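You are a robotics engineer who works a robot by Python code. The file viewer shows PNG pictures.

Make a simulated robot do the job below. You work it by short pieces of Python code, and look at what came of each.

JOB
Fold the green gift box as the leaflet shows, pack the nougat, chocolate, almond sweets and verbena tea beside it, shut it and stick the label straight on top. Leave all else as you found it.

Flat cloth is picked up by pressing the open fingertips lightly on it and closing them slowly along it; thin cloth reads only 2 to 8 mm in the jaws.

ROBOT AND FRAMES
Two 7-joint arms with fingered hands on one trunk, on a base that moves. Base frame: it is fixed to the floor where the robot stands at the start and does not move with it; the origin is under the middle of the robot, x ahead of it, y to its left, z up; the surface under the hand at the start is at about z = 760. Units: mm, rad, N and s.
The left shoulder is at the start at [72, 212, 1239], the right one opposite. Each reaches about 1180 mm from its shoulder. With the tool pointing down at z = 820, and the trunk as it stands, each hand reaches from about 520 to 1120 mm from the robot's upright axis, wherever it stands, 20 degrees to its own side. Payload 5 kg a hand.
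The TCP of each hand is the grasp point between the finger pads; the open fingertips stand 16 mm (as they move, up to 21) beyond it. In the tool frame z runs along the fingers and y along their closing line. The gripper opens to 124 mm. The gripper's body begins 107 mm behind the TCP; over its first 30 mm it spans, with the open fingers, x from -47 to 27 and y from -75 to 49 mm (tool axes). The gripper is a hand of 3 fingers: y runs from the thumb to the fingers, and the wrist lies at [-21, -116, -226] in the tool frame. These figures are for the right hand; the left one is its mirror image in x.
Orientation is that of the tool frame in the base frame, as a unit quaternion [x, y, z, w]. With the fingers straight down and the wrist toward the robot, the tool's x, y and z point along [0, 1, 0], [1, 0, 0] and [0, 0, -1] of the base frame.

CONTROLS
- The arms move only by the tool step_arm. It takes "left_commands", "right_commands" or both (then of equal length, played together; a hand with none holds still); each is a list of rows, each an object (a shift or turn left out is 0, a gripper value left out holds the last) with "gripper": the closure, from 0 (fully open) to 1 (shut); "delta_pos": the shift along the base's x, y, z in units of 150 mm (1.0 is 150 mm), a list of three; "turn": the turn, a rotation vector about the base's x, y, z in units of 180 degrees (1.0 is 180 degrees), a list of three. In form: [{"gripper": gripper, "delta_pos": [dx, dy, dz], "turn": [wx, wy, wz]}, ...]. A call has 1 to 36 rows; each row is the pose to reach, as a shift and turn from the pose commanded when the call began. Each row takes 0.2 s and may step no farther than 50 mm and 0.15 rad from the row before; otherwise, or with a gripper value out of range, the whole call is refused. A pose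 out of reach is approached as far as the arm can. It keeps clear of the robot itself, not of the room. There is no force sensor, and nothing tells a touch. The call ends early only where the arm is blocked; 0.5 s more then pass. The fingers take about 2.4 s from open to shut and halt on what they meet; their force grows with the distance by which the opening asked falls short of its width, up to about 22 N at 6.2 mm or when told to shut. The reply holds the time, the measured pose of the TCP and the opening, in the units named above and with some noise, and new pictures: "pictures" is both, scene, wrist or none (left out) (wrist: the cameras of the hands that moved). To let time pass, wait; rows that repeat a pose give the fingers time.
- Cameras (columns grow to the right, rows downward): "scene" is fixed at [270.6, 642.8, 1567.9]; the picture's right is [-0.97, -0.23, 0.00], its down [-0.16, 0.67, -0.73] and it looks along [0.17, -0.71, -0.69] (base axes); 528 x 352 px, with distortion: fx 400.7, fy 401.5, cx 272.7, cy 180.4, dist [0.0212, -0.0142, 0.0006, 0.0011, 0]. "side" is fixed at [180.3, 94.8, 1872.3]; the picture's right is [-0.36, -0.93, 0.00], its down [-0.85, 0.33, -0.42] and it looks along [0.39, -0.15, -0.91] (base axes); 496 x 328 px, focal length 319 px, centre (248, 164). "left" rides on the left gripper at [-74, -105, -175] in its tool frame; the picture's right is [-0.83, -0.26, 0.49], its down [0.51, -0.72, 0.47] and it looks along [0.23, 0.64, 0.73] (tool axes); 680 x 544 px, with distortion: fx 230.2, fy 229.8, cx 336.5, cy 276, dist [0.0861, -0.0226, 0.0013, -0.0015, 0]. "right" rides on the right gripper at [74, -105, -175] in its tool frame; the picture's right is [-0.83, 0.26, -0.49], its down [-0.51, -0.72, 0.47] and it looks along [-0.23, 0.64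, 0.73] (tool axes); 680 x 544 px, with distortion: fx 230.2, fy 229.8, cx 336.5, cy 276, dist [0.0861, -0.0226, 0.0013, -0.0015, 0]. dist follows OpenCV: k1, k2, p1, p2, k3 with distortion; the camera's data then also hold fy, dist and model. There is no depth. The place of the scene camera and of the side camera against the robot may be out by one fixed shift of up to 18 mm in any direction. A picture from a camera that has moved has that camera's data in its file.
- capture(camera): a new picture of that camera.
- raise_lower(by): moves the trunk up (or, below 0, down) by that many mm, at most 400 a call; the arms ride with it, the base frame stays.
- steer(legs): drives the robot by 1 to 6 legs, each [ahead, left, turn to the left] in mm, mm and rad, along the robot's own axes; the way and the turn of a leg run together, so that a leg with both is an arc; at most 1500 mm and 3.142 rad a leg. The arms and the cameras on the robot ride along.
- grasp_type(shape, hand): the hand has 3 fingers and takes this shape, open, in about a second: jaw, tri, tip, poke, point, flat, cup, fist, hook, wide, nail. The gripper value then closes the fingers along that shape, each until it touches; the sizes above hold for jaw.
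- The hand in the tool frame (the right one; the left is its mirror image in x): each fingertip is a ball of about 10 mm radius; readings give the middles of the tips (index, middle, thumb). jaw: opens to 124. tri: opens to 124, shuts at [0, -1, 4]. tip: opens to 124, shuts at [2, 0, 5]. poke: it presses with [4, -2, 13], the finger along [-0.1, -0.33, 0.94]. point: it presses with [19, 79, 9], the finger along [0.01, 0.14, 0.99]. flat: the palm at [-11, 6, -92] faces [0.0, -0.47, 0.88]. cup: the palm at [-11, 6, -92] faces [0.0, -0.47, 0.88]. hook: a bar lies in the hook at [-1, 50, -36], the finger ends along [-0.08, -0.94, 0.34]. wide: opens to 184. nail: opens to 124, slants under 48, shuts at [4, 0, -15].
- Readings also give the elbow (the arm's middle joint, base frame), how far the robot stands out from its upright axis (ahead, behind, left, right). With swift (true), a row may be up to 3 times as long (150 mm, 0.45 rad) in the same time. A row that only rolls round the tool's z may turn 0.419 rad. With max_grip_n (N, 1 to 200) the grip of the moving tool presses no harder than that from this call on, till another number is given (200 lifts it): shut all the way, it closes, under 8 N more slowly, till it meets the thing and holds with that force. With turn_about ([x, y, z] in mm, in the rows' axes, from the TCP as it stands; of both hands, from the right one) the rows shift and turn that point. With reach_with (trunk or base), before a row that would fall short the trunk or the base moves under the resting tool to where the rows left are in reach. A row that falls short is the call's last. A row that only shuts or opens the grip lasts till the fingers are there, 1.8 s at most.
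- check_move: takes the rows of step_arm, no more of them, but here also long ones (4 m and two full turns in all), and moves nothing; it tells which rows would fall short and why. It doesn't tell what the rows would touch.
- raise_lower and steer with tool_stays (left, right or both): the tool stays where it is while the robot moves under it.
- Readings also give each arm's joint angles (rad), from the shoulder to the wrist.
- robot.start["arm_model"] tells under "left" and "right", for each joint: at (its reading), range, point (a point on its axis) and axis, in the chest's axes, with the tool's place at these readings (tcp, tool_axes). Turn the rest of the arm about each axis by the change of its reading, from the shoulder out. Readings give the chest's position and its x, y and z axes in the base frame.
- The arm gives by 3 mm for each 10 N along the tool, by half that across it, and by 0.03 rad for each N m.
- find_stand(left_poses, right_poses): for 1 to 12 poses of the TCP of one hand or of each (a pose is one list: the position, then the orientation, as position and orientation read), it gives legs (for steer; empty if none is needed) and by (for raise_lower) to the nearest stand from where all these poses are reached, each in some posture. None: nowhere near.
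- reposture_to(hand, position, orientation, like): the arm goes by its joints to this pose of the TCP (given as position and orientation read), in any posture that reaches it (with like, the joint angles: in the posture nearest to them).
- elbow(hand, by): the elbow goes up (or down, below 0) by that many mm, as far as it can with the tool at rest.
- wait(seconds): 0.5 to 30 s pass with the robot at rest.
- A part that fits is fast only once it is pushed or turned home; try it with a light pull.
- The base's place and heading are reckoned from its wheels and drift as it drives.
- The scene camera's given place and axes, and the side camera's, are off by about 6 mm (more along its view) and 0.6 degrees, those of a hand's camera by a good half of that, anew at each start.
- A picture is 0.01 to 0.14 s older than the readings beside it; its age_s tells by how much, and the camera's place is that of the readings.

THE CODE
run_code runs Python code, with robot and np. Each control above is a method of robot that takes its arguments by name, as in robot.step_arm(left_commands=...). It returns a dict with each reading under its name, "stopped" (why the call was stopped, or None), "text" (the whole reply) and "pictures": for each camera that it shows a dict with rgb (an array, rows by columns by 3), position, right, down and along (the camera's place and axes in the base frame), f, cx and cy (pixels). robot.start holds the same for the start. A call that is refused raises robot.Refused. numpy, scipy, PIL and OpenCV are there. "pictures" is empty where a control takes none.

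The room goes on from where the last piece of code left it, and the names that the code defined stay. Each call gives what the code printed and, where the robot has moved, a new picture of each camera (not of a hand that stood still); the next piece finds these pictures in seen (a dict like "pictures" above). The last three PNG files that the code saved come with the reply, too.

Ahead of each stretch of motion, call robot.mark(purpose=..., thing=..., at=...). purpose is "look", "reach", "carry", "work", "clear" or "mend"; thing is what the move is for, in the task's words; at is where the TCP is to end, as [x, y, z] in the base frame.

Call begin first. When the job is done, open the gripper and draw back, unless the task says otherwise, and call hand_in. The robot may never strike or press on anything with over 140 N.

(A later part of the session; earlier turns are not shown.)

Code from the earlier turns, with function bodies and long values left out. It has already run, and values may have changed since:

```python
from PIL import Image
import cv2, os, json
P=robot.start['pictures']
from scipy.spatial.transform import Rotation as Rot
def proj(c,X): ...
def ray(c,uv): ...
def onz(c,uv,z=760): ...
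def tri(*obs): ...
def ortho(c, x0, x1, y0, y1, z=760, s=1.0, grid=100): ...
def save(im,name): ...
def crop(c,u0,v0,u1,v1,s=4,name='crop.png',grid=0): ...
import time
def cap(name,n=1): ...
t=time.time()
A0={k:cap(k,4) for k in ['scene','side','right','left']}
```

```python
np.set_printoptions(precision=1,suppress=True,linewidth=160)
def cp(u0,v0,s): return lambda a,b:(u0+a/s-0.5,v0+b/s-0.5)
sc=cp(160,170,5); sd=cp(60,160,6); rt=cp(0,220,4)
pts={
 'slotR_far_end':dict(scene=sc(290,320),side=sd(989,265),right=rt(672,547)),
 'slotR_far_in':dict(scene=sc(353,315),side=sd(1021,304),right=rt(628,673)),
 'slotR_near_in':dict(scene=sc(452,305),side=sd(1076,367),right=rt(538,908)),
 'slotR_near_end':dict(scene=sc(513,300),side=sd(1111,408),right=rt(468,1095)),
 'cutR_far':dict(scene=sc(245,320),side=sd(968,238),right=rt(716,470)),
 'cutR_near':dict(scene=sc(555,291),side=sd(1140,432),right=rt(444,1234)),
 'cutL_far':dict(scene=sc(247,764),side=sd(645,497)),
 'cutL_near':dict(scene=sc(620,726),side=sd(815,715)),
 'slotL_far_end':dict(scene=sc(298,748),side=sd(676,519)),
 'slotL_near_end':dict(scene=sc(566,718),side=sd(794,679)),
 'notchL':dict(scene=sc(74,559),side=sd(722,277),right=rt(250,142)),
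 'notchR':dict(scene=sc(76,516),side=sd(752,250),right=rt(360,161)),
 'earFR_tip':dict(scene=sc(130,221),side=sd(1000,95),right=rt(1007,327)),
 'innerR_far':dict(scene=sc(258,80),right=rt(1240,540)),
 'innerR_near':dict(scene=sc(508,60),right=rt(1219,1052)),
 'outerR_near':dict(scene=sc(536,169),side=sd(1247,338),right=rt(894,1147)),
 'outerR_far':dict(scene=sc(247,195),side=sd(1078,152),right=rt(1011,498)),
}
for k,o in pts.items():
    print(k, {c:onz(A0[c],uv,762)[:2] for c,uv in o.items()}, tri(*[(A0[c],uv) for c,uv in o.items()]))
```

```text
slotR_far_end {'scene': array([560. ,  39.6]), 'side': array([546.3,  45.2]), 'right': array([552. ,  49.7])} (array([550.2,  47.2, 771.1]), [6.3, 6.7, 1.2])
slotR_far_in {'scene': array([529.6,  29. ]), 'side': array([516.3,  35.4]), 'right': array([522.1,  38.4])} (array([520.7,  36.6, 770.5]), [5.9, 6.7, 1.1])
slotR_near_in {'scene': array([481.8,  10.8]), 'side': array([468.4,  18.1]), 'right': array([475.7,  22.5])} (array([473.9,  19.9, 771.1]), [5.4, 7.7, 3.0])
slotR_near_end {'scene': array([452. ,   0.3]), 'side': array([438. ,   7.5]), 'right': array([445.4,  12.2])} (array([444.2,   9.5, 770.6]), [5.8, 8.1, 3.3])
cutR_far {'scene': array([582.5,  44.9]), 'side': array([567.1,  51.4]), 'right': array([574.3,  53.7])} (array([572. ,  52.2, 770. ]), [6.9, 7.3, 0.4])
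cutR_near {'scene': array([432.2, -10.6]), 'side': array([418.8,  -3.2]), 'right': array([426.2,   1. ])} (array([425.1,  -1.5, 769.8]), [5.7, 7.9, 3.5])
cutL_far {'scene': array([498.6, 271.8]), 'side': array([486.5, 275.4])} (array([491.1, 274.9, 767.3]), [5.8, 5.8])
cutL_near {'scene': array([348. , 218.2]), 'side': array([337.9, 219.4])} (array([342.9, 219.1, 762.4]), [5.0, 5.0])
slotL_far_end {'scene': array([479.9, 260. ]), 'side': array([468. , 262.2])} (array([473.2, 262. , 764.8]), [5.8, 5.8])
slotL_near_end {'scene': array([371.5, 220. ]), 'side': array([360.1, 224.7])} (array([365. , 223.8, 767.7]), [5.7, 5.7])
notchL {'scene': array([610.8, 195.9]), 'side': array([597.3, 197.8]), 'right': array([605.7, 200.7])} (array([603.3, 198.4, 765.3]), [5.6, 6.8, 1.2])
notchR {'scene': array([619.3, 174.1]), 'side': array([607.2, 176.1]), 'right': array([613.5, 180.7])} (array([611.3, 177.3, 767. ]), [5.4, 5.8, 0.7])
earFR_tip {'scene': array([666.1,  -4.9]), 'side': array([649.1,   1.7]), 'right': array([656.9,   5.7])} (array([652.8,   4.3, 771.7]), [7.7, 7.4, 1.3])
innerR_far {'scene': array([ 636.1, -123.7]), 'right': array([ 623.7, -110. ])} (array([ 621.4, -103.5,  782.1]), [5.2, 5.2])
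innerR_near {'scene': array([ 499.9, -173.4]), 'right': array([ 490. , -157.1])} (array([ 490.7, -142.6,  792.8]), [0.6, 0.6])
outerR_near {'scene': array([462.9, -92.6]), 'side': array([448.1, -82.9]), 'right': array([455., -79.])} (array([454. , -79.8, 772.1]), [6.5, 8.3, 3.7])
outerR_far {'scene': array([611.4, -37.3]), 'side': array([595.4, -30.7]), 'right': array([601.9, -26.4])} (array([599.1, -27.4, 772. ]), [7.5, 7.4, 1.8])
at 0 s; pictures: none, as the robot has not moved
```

```python
from scipy.optimize import least_squares
AM=robot.start['arm_model']
S=robot.start
def fk_chest(h,q):
    m=AM[h]; R=np.eye(3); t=np.zeros(3); pts=[];axs=[]
    for i in range(7):
        p=np.array(m['point'][i]); a=np.array(m['axis'][i]); a=a/np.linalg.norm(a)
        pts.append(R@p+t); axs.append(R@a)
        Ri=Rot.from_rotvec(a*(q[i]-m['at'][i])).as_matrix()
        t=t+R@(p-Ri@p); R=R@Ri
    T=np.array(m['tool_axes']).T
    u_,s_,v_=np.linalg.svd(T);T=u_@v_
    return R@np.array(m['tcp'])+t, R@T, np.array(pts), np.array(axs)
def chest_of(S): return np.array(S['chest position']), np.array(S['chest axes']).T
def fk(h,q,ch):
    p,R,pts,axs=fk_chest(h,q); cp_,cR=ch
    return cR@p+cp_, cR@R, pts@cR.T+cp_, axs@cR.T
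def ik(h,p,R,q0,ch,it=60,qpref=None):
    q=np.array(q0,float); rg=np.array(AM[h]['range']); lo=rg[:,0]+0.03; hi=rg[:,1]-0.03
    for k in range(it):
        pp,RR,pts,axs=fk(h,q,ch)
        e=np.r_[(p-pp)/300,Rot.from_matrix(R@RR.T).as_rotvec()]
        J=np.vstack([np.cross(axs,pp-pts).T/300,axs.T])
        mid=(lo+hi)/2; g=-((q-mid)/((hi-lo)/2))**5*0.15
        if qpref is not None: g=g+0.1*(np.array(qpref)-q)
        act=np.ones(7)
        for _ in range(2):
            Ja=J*act; Jp=Ja.T@np.linalg.inv(Ja@Ja.T+1e-3*np.eye(6))
            dq=Jp@e+((np.eye(7)-Jp@Ja)@(g*act) if k<it-10 else 0)
            act=np.where(((q<=lo+1e-6)&(dq<0))|((q>=hi-1e-6)&(dq>0)),0,act)
        n=np.abs(dq).max()
        if n>0.3: dq*=0.3/n
        q=np.clip(q+dq,lo,hi)
    pp,RR,pts,axs=fk(h,q,ch)
    return q,np.linalg.norm(p-pp),np.linalg.norm(Rot.from_matrix(R@RR.T).as_rotvec()),pts
ch0=chest_of(S)
for h in ['left','right']:
    p,R,pts,axs=fk(h,S[h+'_joint angles'],ch0); print(p,S[h+'_position']);print(pts)
RD=np.array([[0,1,0],[1,0,0],[0,0,-1.]]).T
def Rz(d): return Rot.from_euler('z',d,degrees=True).as_matrix()
def Ry(d): return Rot.from_euler('y',d,degrees=True).as_matrix()
def Rx(d): return Rot.from_euler('x',d,degrees=True).as_matrix()
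# reach map for the right hand, in the robot's frame
for D in [550,650,750,850,950]:
  for v in [-250,0,100]:
    row=[]
    for yaw in [-60,-30,0,30,60,90,120]:
        q,ep,er,pts=ik('right',np.array([D,v,780.]),Rz(yaw)@RD,S['right_joint angles'],ch0,it=40)
        row.append('%5.2f'%q[5] if ep<2 and er<0.02 else '  -  ')
    print(D,v,row)
```

```text
[669.9 472.4 904.5] [670.6, 473.8, 903.8]
[[  71.6  127.8 1239.6]
 [  71.6  211.6 1239.6]
 [  89.9  315.6 1142.4]
 [ 167.4  561.   925. ]
 [ 303.2  556.4  977.8]
 [ 554.2  493.6 1130.1]
 [ 587.3  493.6 1086.1]]
[596.3 -72.3 928. ] [596.0, -72.4, 927.8]
[[  71.6 -128.1 1239.6]
 [  71.6 -211.8 1239.6]
 [ 119.3 -227.5 1105.1]
 [ 262.5 -251.2  801.3]
 [ 352.9 -196.7  901.7]
 [ 480.4  -93.9 1153.4]
 [ 513.5  -93.9 1109.5]]
550 -250 ['-1.80', '-1.71', '-1.49', '-1.31', '-1.28', '-1.39', '-1.55']
550 0 ['-1.91', '-1.78', '-1.68', '-1.50', '-1.37', '-1.37', '-1.46']
550 100 ['  -  ', '-1.82', '-1.71', '-1.55', '-1.39', '-1.35', '-1.43']
650 -250 ['-1.78', '-1.69', '-1.48', '-1.32', '-1.32', '-1.44', '-1.60']
650 0 ['-1.91', '-1.78', '-1.63', '-1.44', '-1.34', '-1.38', '-1.50']
650 100 ['-1.97', '-1.82', '-1.66', '-1.45', '-1.33', '-1.34', '-1.46']
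750 -250 ['-1.75', '-1.62', '-1.43', '-1.31', '-1.35', '-1.49', '-1.66']
750 0 ['-1.89', '-1.73', '-1.53', '-1.36', '-1.30', '-1.39', '-1.55']
750 100 ['-1.94', '-1.76', '-1.55', '-1.35', '-1.27', '-1.34', '-1.51']
850 -250 ['-1.68', '-1.52', '-1.35', '-1.27', '-1.35', '-1.54', '-1.75']
850 0 ['-1.81', '-1.62', '-1.40', '-1.26', '-1.25', '-1.40', '-1.62']
850 100 ['-1.83', '-1.63', '-1.40', '-1.22', '-1.20', '-1.33', '-1.56']
950 -250 ['-1.55', '-1.37', '-1.22', '-1.19', '-1.31', '  -  ', '  -  ']
950 0 ['-1.61', '-1.43', '-1.23', '-1.12', '-1.17', '  -  ', '  -  ']
950 100 ['  -  ', '-1.40', '-1.20', '-1.06', '-1.09', '  -  ', '  -  ']
at 0 s; pictures: none, as the robot has not moved
```

```python
print(tri((A0['side'],sd(245,472)),(A0['left'],(441,485))))
print(tri((A0['side'],sd(317,505)),(A0['left'],(458,468))))
print('chair',onz(A0['side'],(405,202),0),onz(A0['side'],(418,160),0))
crop(A0['left'],280,260,480,500,5,'c1.png',grid=0)
crop(A0['side'],0,160,130,328,8,'c2.png',grid=0)
crop(A0['left'],0,400,340,544,4,'c3.png',grid=0)
```

```text
(array([548.9, 450.7, 859. ]), [2.1, 2.1])
(array([549.6, 449.7, 764.5]), [1.5, 1.5])
chair [  407.3 -1025.8     0. ] [  622.  -1263.5     0. ]
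at 0 s; pictures: c1.png, c2.png, c3.png
```

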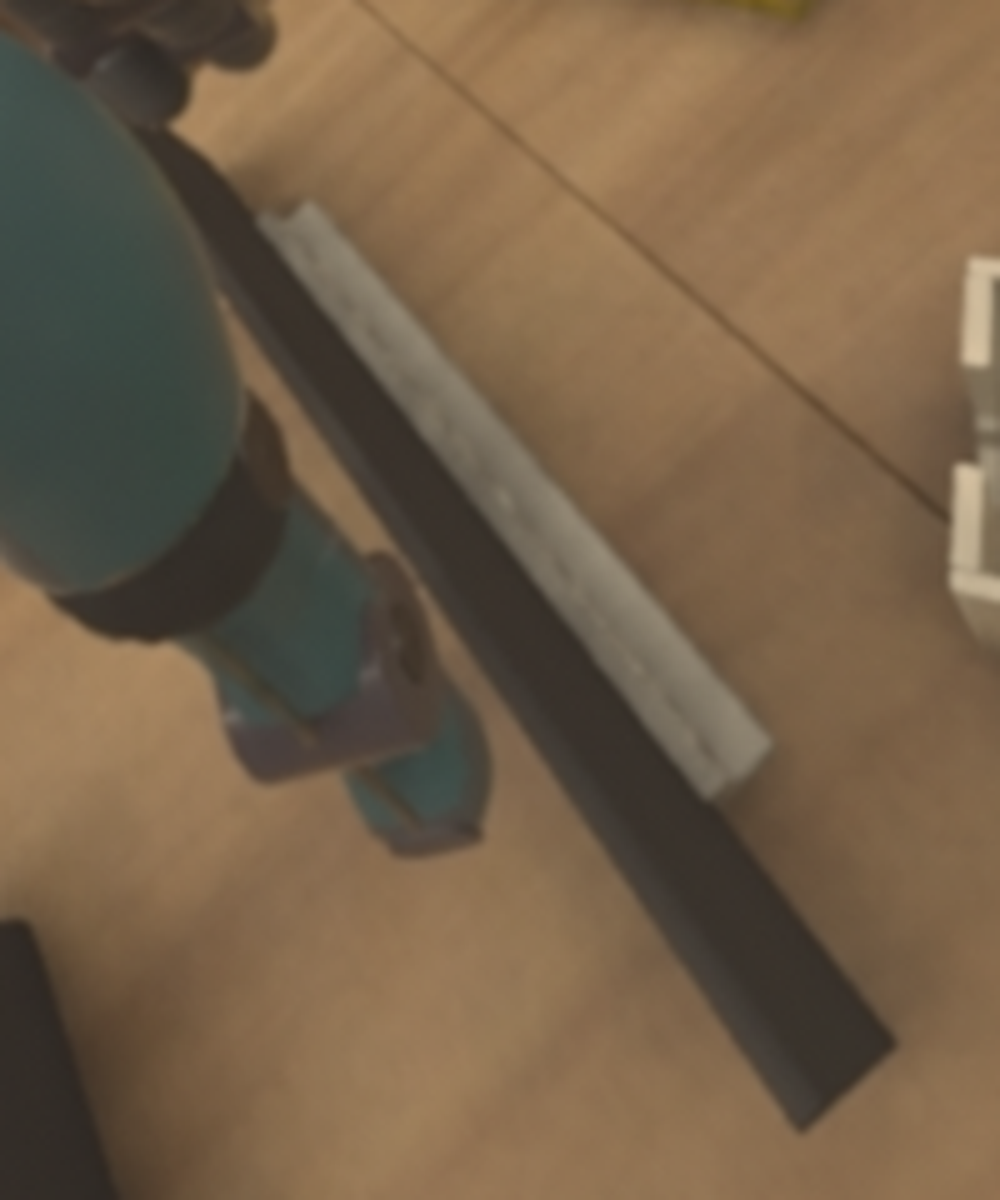

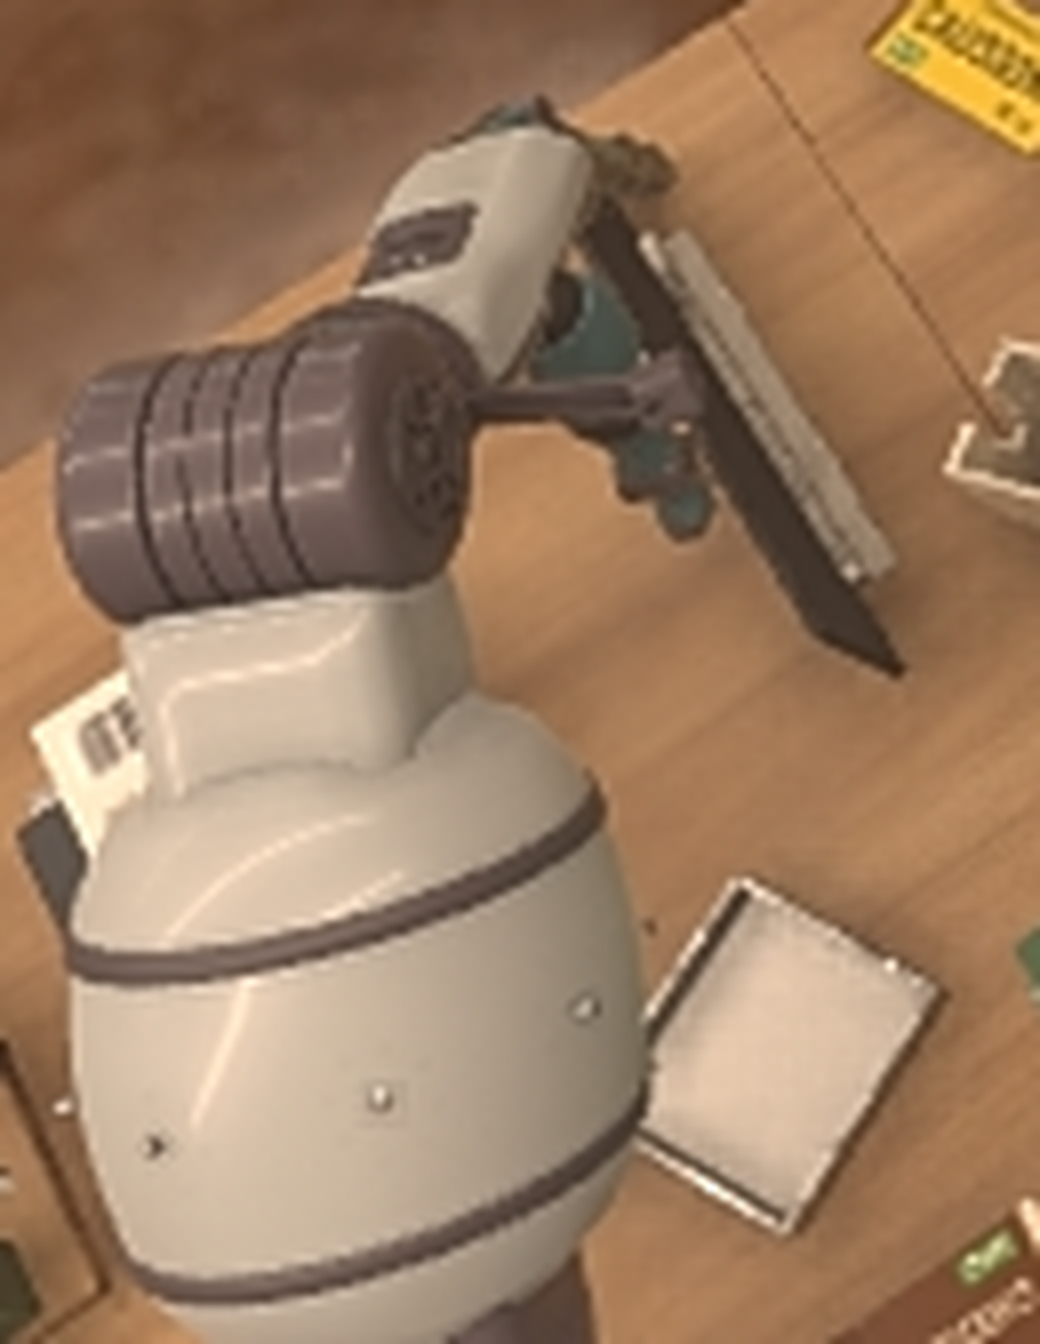

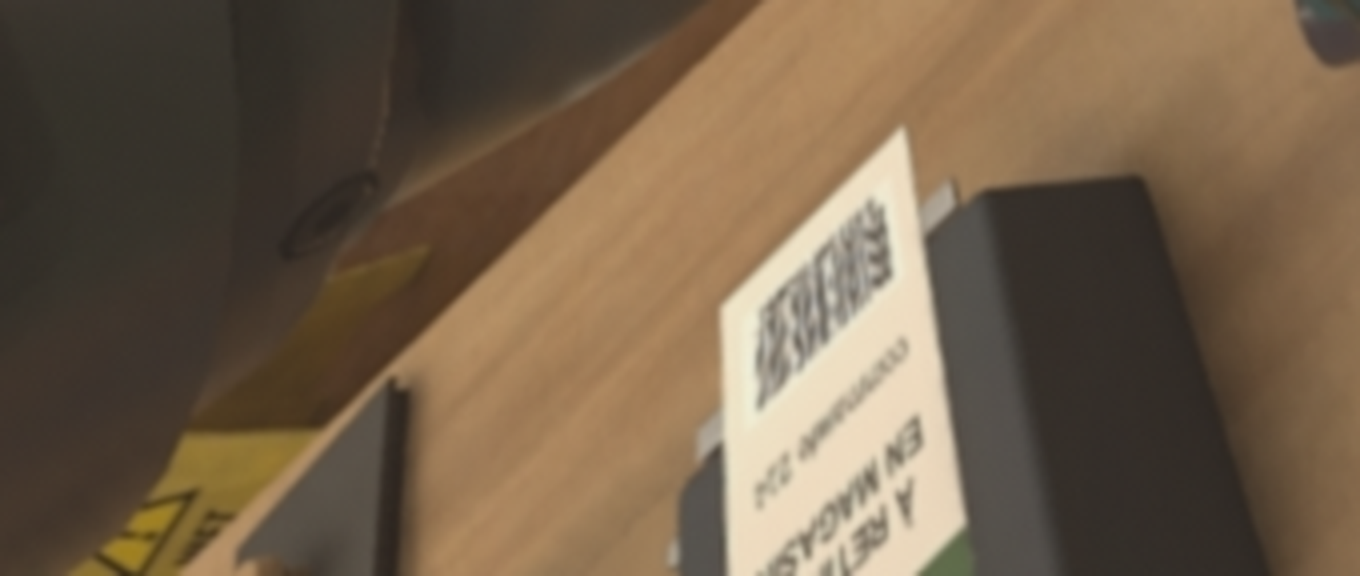

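```python
robot.mark(purpose="reach",thing="green gift box (stand square to the blank)",at=[379,34,928])
r=robot.steer(legs=[[-224,-66,0.342]])
print(r['text'])
S=r
```

```text
time: 2.3
left_position: [269.5, 565.0, 904.0]
left_orientation: [0.578, 0.816, -0.001, -0.001]
left_opening: 123.8
left_shape: jaw
left_fingertips: [[-8.0, 70.3, 3.6], [16.4, 72.0, 4.4], [0.5, -72.6, 1.7]]
left_joint angles: [0.661, 0.81, 0.113, 1.969, 0.773, -1.473, 0.211]
left_elbow: [-234.3, 481.7, 926.3]
right_position: [379.5, 27.8, 927.0]
right_orientation: [0.579, 0.815, 0.0, 0.0]
right_opening: 123.7
right_shape: jaw
right_fingertips: [[8.1, 70.8, 3.8], [-16.0, 71.6, 4.9], [0.4, -72.4, 1.5]]
right_joint angles: [0.815, 0.11, -0.377, 2.321, -0.014, -1.997, 0.386]
right_elbow: [120.2, -250.5, 802.5]
trunk travel left (down, up): [-434.0, 130.0]
robot x, y, heading: [-210.7, -106.4, 0.338]
stands out: [766.0, 260.0, 650.0, 330.0]
chest position: [-156.6, -84.5, 1248.9]
chest axes: [[0.8393, 0.2943, -0.4571], [-0.3309, 0.9437, 0.0], [0.4313, 0.1513, 0.8894]]
at 2 s; pictures: scene, right, left, side
```

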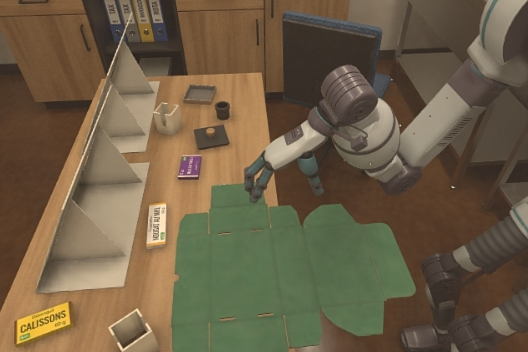

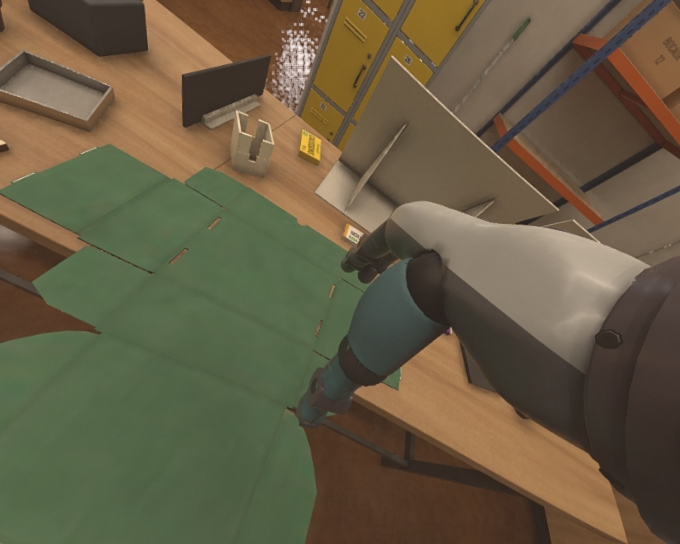

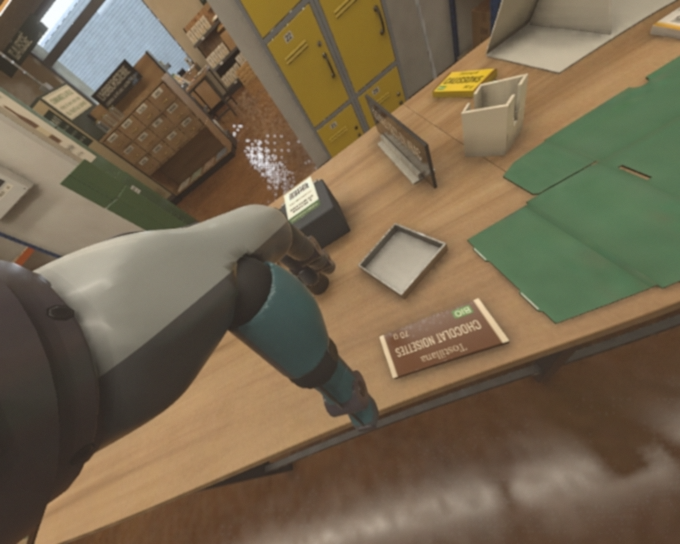

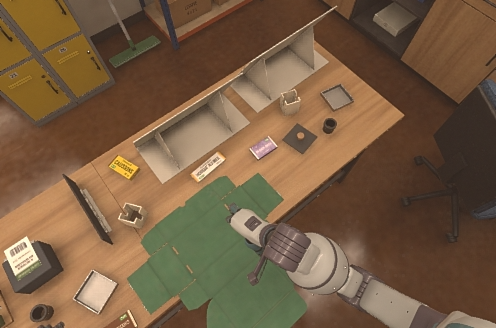

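```python
A1={k:cap(k,4) for k in ['scene','side','right','left']}
for k in A1: print(k,A1[k]['position'],A1[k]['along'])
crop(A1['left'],260,60,540,320,5,'c1.png',grid=0)
crop(A1['side'],0,160,150,328,7,'c2.png',grid=0)
crop(A1['right'],0,0,340,220,4,'c3.png',grid=0)
```

```text
scene [ 270.6  642.8 1567.9] [ 0.2 -0.7 -0.7]
side [ 180.3   94.8 1872.3] [ 0.4 -0.2 -0.9]
right [ 256.6   61.2 1102.2] [ 0.7 -0.  -0.7]
left [ 193.2  460.9 1078. ] [ 0.5  0.4 -0.7]
at 2 s; pictures: c1.png, c2.png, c3.png
```

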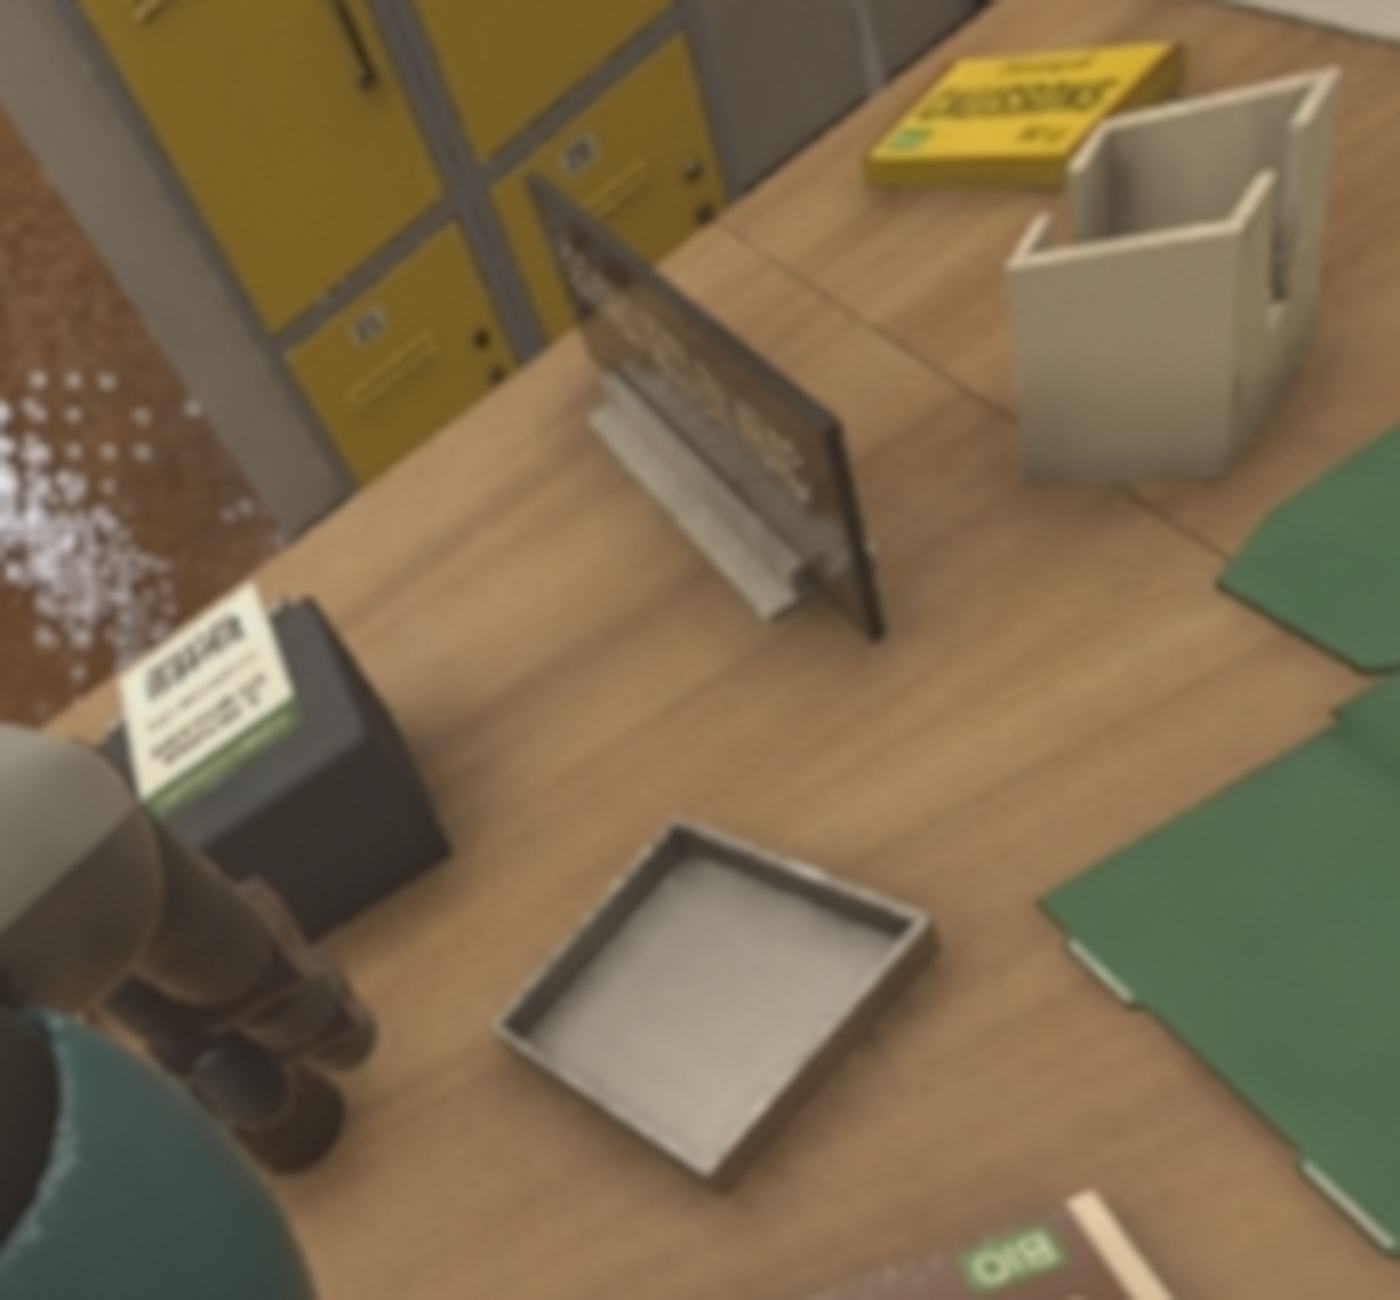

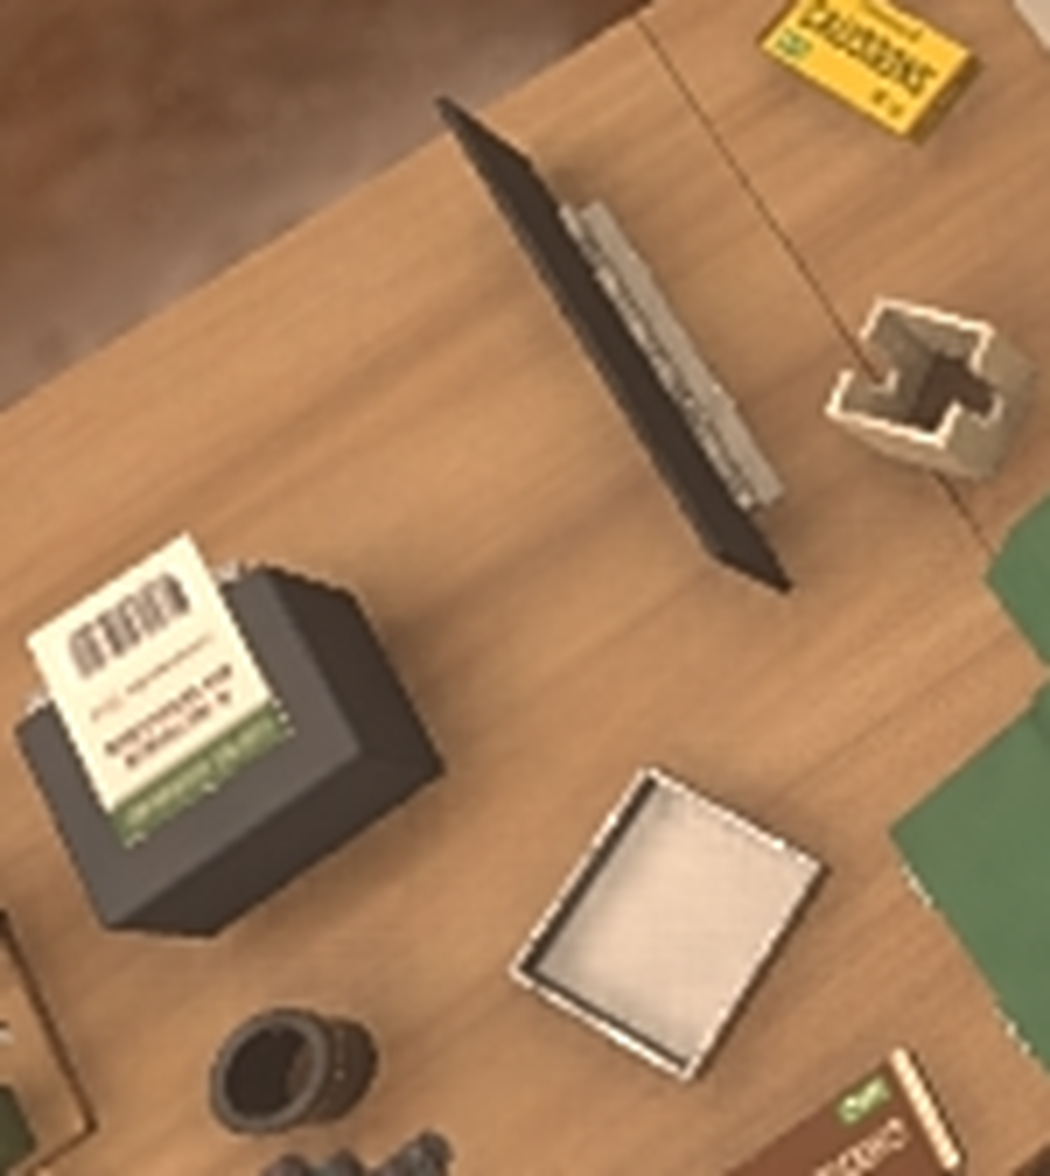

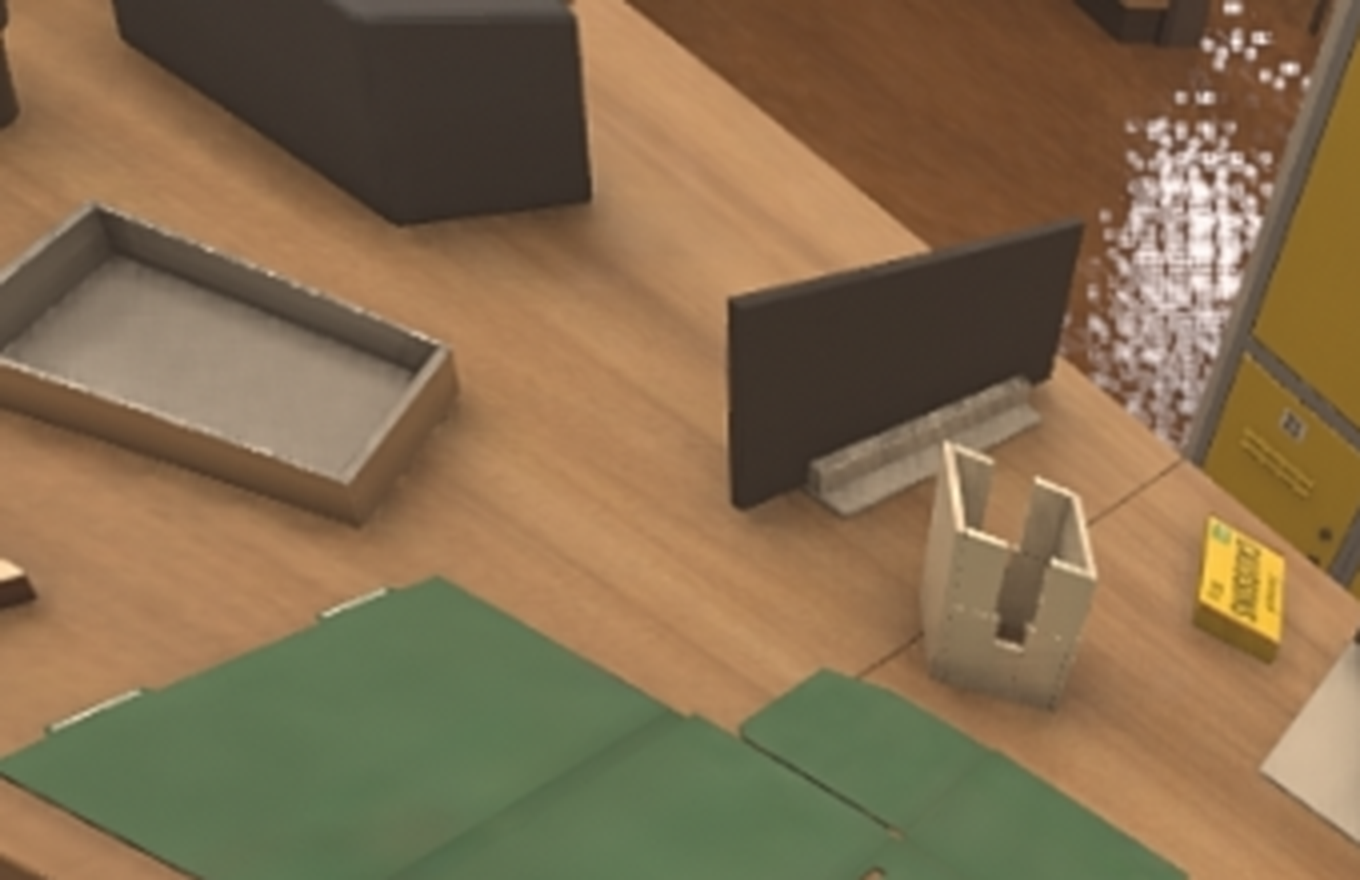

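```python
save(ortho(A1['side'],250,800,550,950,s=2),'c1.png')
# camera in tool frame
def RofQ(q): return Rot.from_quat(q).as_matrix()
CAMT={}
for h in ['left','right']:
    c=A0[h]; R=RofQ(robot.start[h+'_orientation']); p=np.array(robot.start[h+'_position'])
    CAMT[h]=dict(pos=R.T@(c['position']-p),right=R.T@c['right'],down=R.T@c['down'],along=R.T@c['along'])
    print(h,{k:np.round(v,3).tolist() for k,v in CAMT[h].items()})
def camat(h,p,R):
    c=dict(A0[h]); t=CAMT[h]
    c.update(position=p+R@t['pos'],right=R@t['right'],down=R@t['down'],along=R@t['along']); return c
maskL=np.zeros((544,680),np.uint8)
cv2.fillPoly(maskL,[np.array([(0,255),(130,222),(260,198),(295,215),(340,265),(325,310),(385,410),(372,438),(345,430),(300,390),(235,345),(190,400),(100,455),(40,544),(0,544)])],1)
ch=chest_of(S)
ut=np.array([0.95,0.31,0]);vt=np.array([-0.31,0.95,0])
G=np.array([np.array([425,790,760])+a*ut+b*vt for a in np.linspace(0,200,5) for b in np.linspace(0,290,6)])
res=[]
rng=np.random.default_rng(0)
for i in range(20000):
    p=np.array([rng.uniform(200,500),rng.uniform(650,1000),rng.uniform(880,980)])
    yaw=rng.uniform(20,110);pit=rng.uniform(-40,10);rol=rng.uniform(-20,20)
    R=Rz(yaw)@Ry(pit)@Rx(rol)@RD
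    c=camat('left',p,R); uv=proj(c,G)
    if np.isnan(uv).any() or (uv<5).any() or (uv[:,0]>675).any() or (uv[:,1]>539).any(): continue
    if maskL[uv[:,1].astype(int),uv[:,0].astype(int)].any(): continue
    area=cv2.contourArea(cv2.convexHull(uv.astype(np.float32)))
    res.append((area,p,yaw,pit,rol))
res.sort(key=lambda a:-a[0]); n=0
for area,p,yaw,pit,rol in res[:400]:
    q,ep,er,pts=ik('left',p,Rz(yaw)@Ry(pit)@Rx(rol)@RD,S['left_joint angles'],ch,it=30)
    if ep<2 and er<0.02:
        print(int(area),p,round(yaw),round(pit),round(rol),np.round(q,2)); n+=1
        if n>12:break
```

```text
left {'pos': [-75.748, -105.952, -175.143], 'right': [-0.83, -0.264, 0.492], 'down': [0.507, -0.723, 0.469], 'along': [0.232, 0.639, 0.734]}
right {'pos': [72.346, -103.498, -173.6], 'right': [-0.831, 0.261, -0.492], 'down': [-0.506, -0.722, 0.471], 'along': [-0.232, 0.64, 0.732]}
50286 [358.4 948.7 897.9] 63 -11 11 [ 1.4  0.7 -0.2  0.9  0.1 -1.1  0.5]
47645 [372.8 946.1 953.2] 64 -18 8 [ 1.3  0.7 -0.1  1.   0.  -1.1  0.5]
47617 [359.  955.3 893. ] 108 9 -12 [ 1.6  0.6 -0.1  0.4 -0.  -1.2  1.1]
46632 [366.9 913.9 892.4] 70 -7 18 [ 1.4  0.7 -0.3  0.8 -0.1 -1.3  0.6]
45830 [369.9 931.  912.6] 74 -5 11 [ 1.5  0.7 -0.3  0.7  0.  -1.3  0.6]
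45695 [360.  923.1 893. ] 62 -11 18 [ 1.3  0.7 -0.2  0.9 -0.  -1.2  0.5]
45455 [332.1 972.8 912.9] 72 -11 -8 [ 1.3  0.7  0.   0.9  0.2 -1.   0.5]
45256 [337.6 939.7 881.4] 103 9 -14 [ 1.4  0.7  0.   0.7  0.1 -1.3  1.1]
45032 [328.7 955.6 918.2] 60 0 14 [ 1.5  0.8 -0.3  0.7  0.2 -1.2  0.3]
44284 [322.  898.4 880.9] 76 7 13 [ 1.5  0.7 -0.3  0.8  0.2 -1.4  0.6]
44040 [376.3 953.1 945.9] 75 -11 0 [ 1.4  0.7 -0.1  0.8  0.  -1.2  0.6]
43894 [319.6 973.4 885.6] 63 4 2 [ 1.6  0.7 -0.2  0.5  0.3 -1.1  0.2]
43449 [349.3 961.1 906.3] 75 -5 -5 [ 1.4  0.7 -0.1  0.8  0.2 -1.1  0.6]
at 2 s; pictures: c1.png
```

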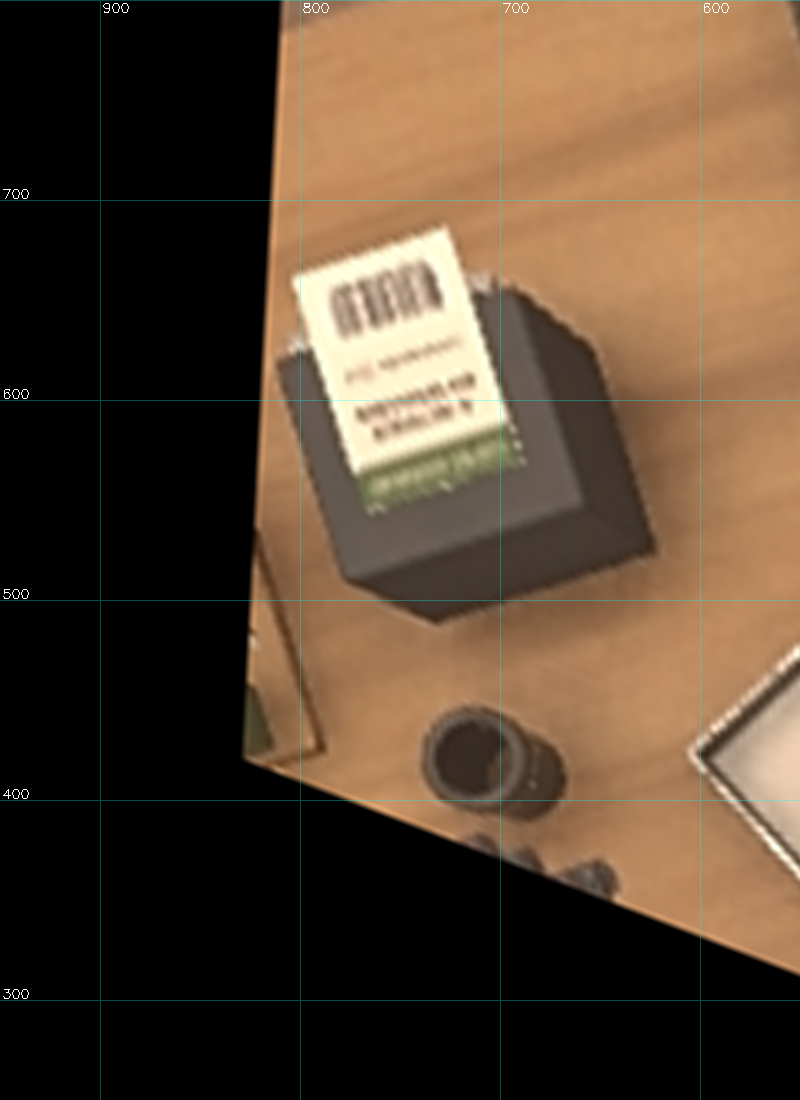

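```python
from scipy.spatial.transform import Slerp
from scipy.interpolate import PchipInterpolator
CMD={}
def sync(h,r=None):
    r=r or S
    g=CMD[h][2] if h in CMD else 0.0
    CMD[h]=[np.array(r[h+'_position'],float),RofQ(r[h+'_orientation']),g]
sync('left');sync('right')
def ang(Ra,Rb): return np.linalg.norm(Rot.from_matrix(Rb@Ra.T).as_rotvec())
def path(h,wps,v=42,w=0.13,start=None,n=None,ease=True):
    """smooth rows through waypoints (p,R,g); None keeps the last"""
    cur=list(start or CMD[h]); W=[cur]
    for wp in wps:
        wp=list(wp)+[None]*(3-len(wp))
        cur=[cur[i] if wp[i] is None else (np.array(wp[i],float) if i<2 else wp[i]) for i in range(3)]; W.append(cur)
    d=[max(np.linalg.norm(b[0]-a[0])/v,ang(a[1],b[1])/w,0.3) for a,b in zip(W,W[1:])]
    T=np.r_[0,np.cumsum(d)]
    fp=PchipInterpolator(T,np.array([a[0] for a in W])) ; fr=Slerp(T,Rot.from_matrix(np.array([a[1] for a in W])))
    N=n or max(1,int(np.ceil(T[-1]+(0.8 if ease and T[-1]>2 else 0))))
    while True:
        st=np.ones(N)
        if ease and N>3: st[0]=0.65; st[-1]=0.55
        ts=np.minimum(np.cumsum(st)/st.sum()*T[-1],T[-1])
        rows=[[fp(t),fr(t).as_matrix(),float(np.interp(t,T,[a[2] for a in W]))] for t in ts]
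        al=[W[0]]+rows
        if all(np.linalg.norm(b[0]-a[0])<49 and ang(a[1],b[1])<0.147 for a,b in zip(al,al[1:])): return rows
        N+=1
def torows(h,rows):
    p0,R0,_=CMD[h]
    return [dict(gripper=float(np.clip(g,0,1)),delta_pos=((p-p0)/150).tolist(),turn=(Rot.from_matrix(R@R0.T).as_rotvec()/np.pi).tolist()) for p,R,g in rows]
LOG=[]
def go(left=None,right=None,check=False,**kw):
    global S
    D={h:list(x) for h,x in (('left',left),('right',right)) if x}
    n=max(len(x) for x in D.values())
    for h in D: D[h]+= [D[h][-1]]*(n-len(D[h]))
    if check:
        idx=np.unique(np.linspace(0,n-1,min(n,36)).round().astype(int))
        r=robot.check_move(**{h+'_commands':torows(h,[D[h][i] for i in idx]) for h in D}); print(r['text']); return r
    k=int(np.ceil(n/36)); m=int(np.ceil(n/k))
    for i in range(0,n,m):
        r=robot.step_arm(**{h+'_commands':torows(h,D[h][i:i+m]) for h in D},**kw); S=r
        for h in D: CMD[h]=list(D[h][i:i+m][-1])
        LOG.append(r)
        if r['stopped']:
            print('STOPPED',r['stopped']); print(r['text'])
            for h in D: sync(h,r)
            return r
    for h in D:
        e=np.array(r[h+'_position'])-CMD[h][0]
        print(h,'at',r[h+'_position'],'err',e,'rot err %.3f'%ang(CMD[h][1],RofQ(r[h+'_orientation'])),'open',r[h+'_opening'],'q',r[h+'_joint angles'])
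    return r
rows=path('left',[([290,830,940],Rz(68)@Ry(-5)@Rx(8)@RD)])
go(left=rows,check=True)
robot.mark(purpose="look",thing="leaflet",at=[290,830,940])
r=go(left=rows)
```

```text
every row is in reach
left fingertips at the last pose, as now bent (base frame): [[323.0, 893.0, 942.0], [300.0, 903.0, 944.0], [261.0, 764.0, 932.0]]
left at [288.2, 827.1, 942.2] err [-1.8 -2.9  2.2] rot err 0.003 open 123.8 q [1.073, 0.801, -0.056, 1.433, 0.188, -1.543, 0.609]
at 4 s; pictures: scene, left, side
```

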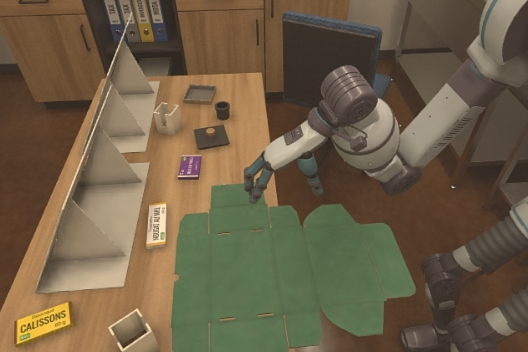

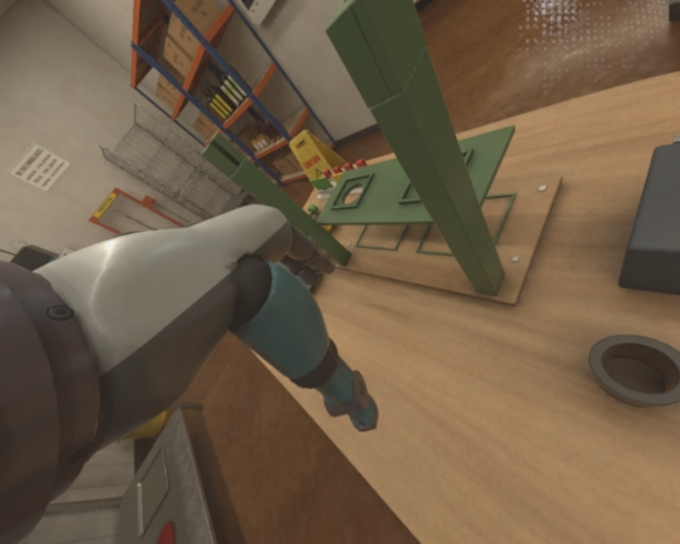

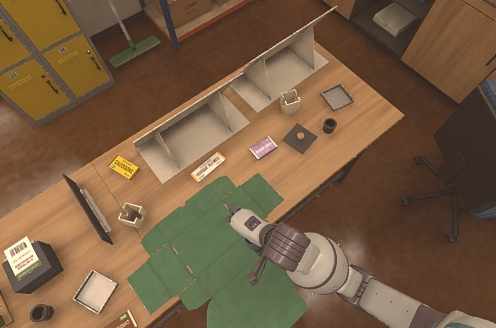

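```python
A2={k:cap(k,4) for k in ['left']}
crop(cap('scene',8),20,0,180,300,5,'c1.png',grid=0)
crop(A2['left'],180,0,600,320,3.5,'c2.png',grid=0)
crop(A1['side'],120,0,360,200,6,'c3.png',grid=0)
```

```text
at 4 s; pictures: c1.png, c2.png, c3.png
```

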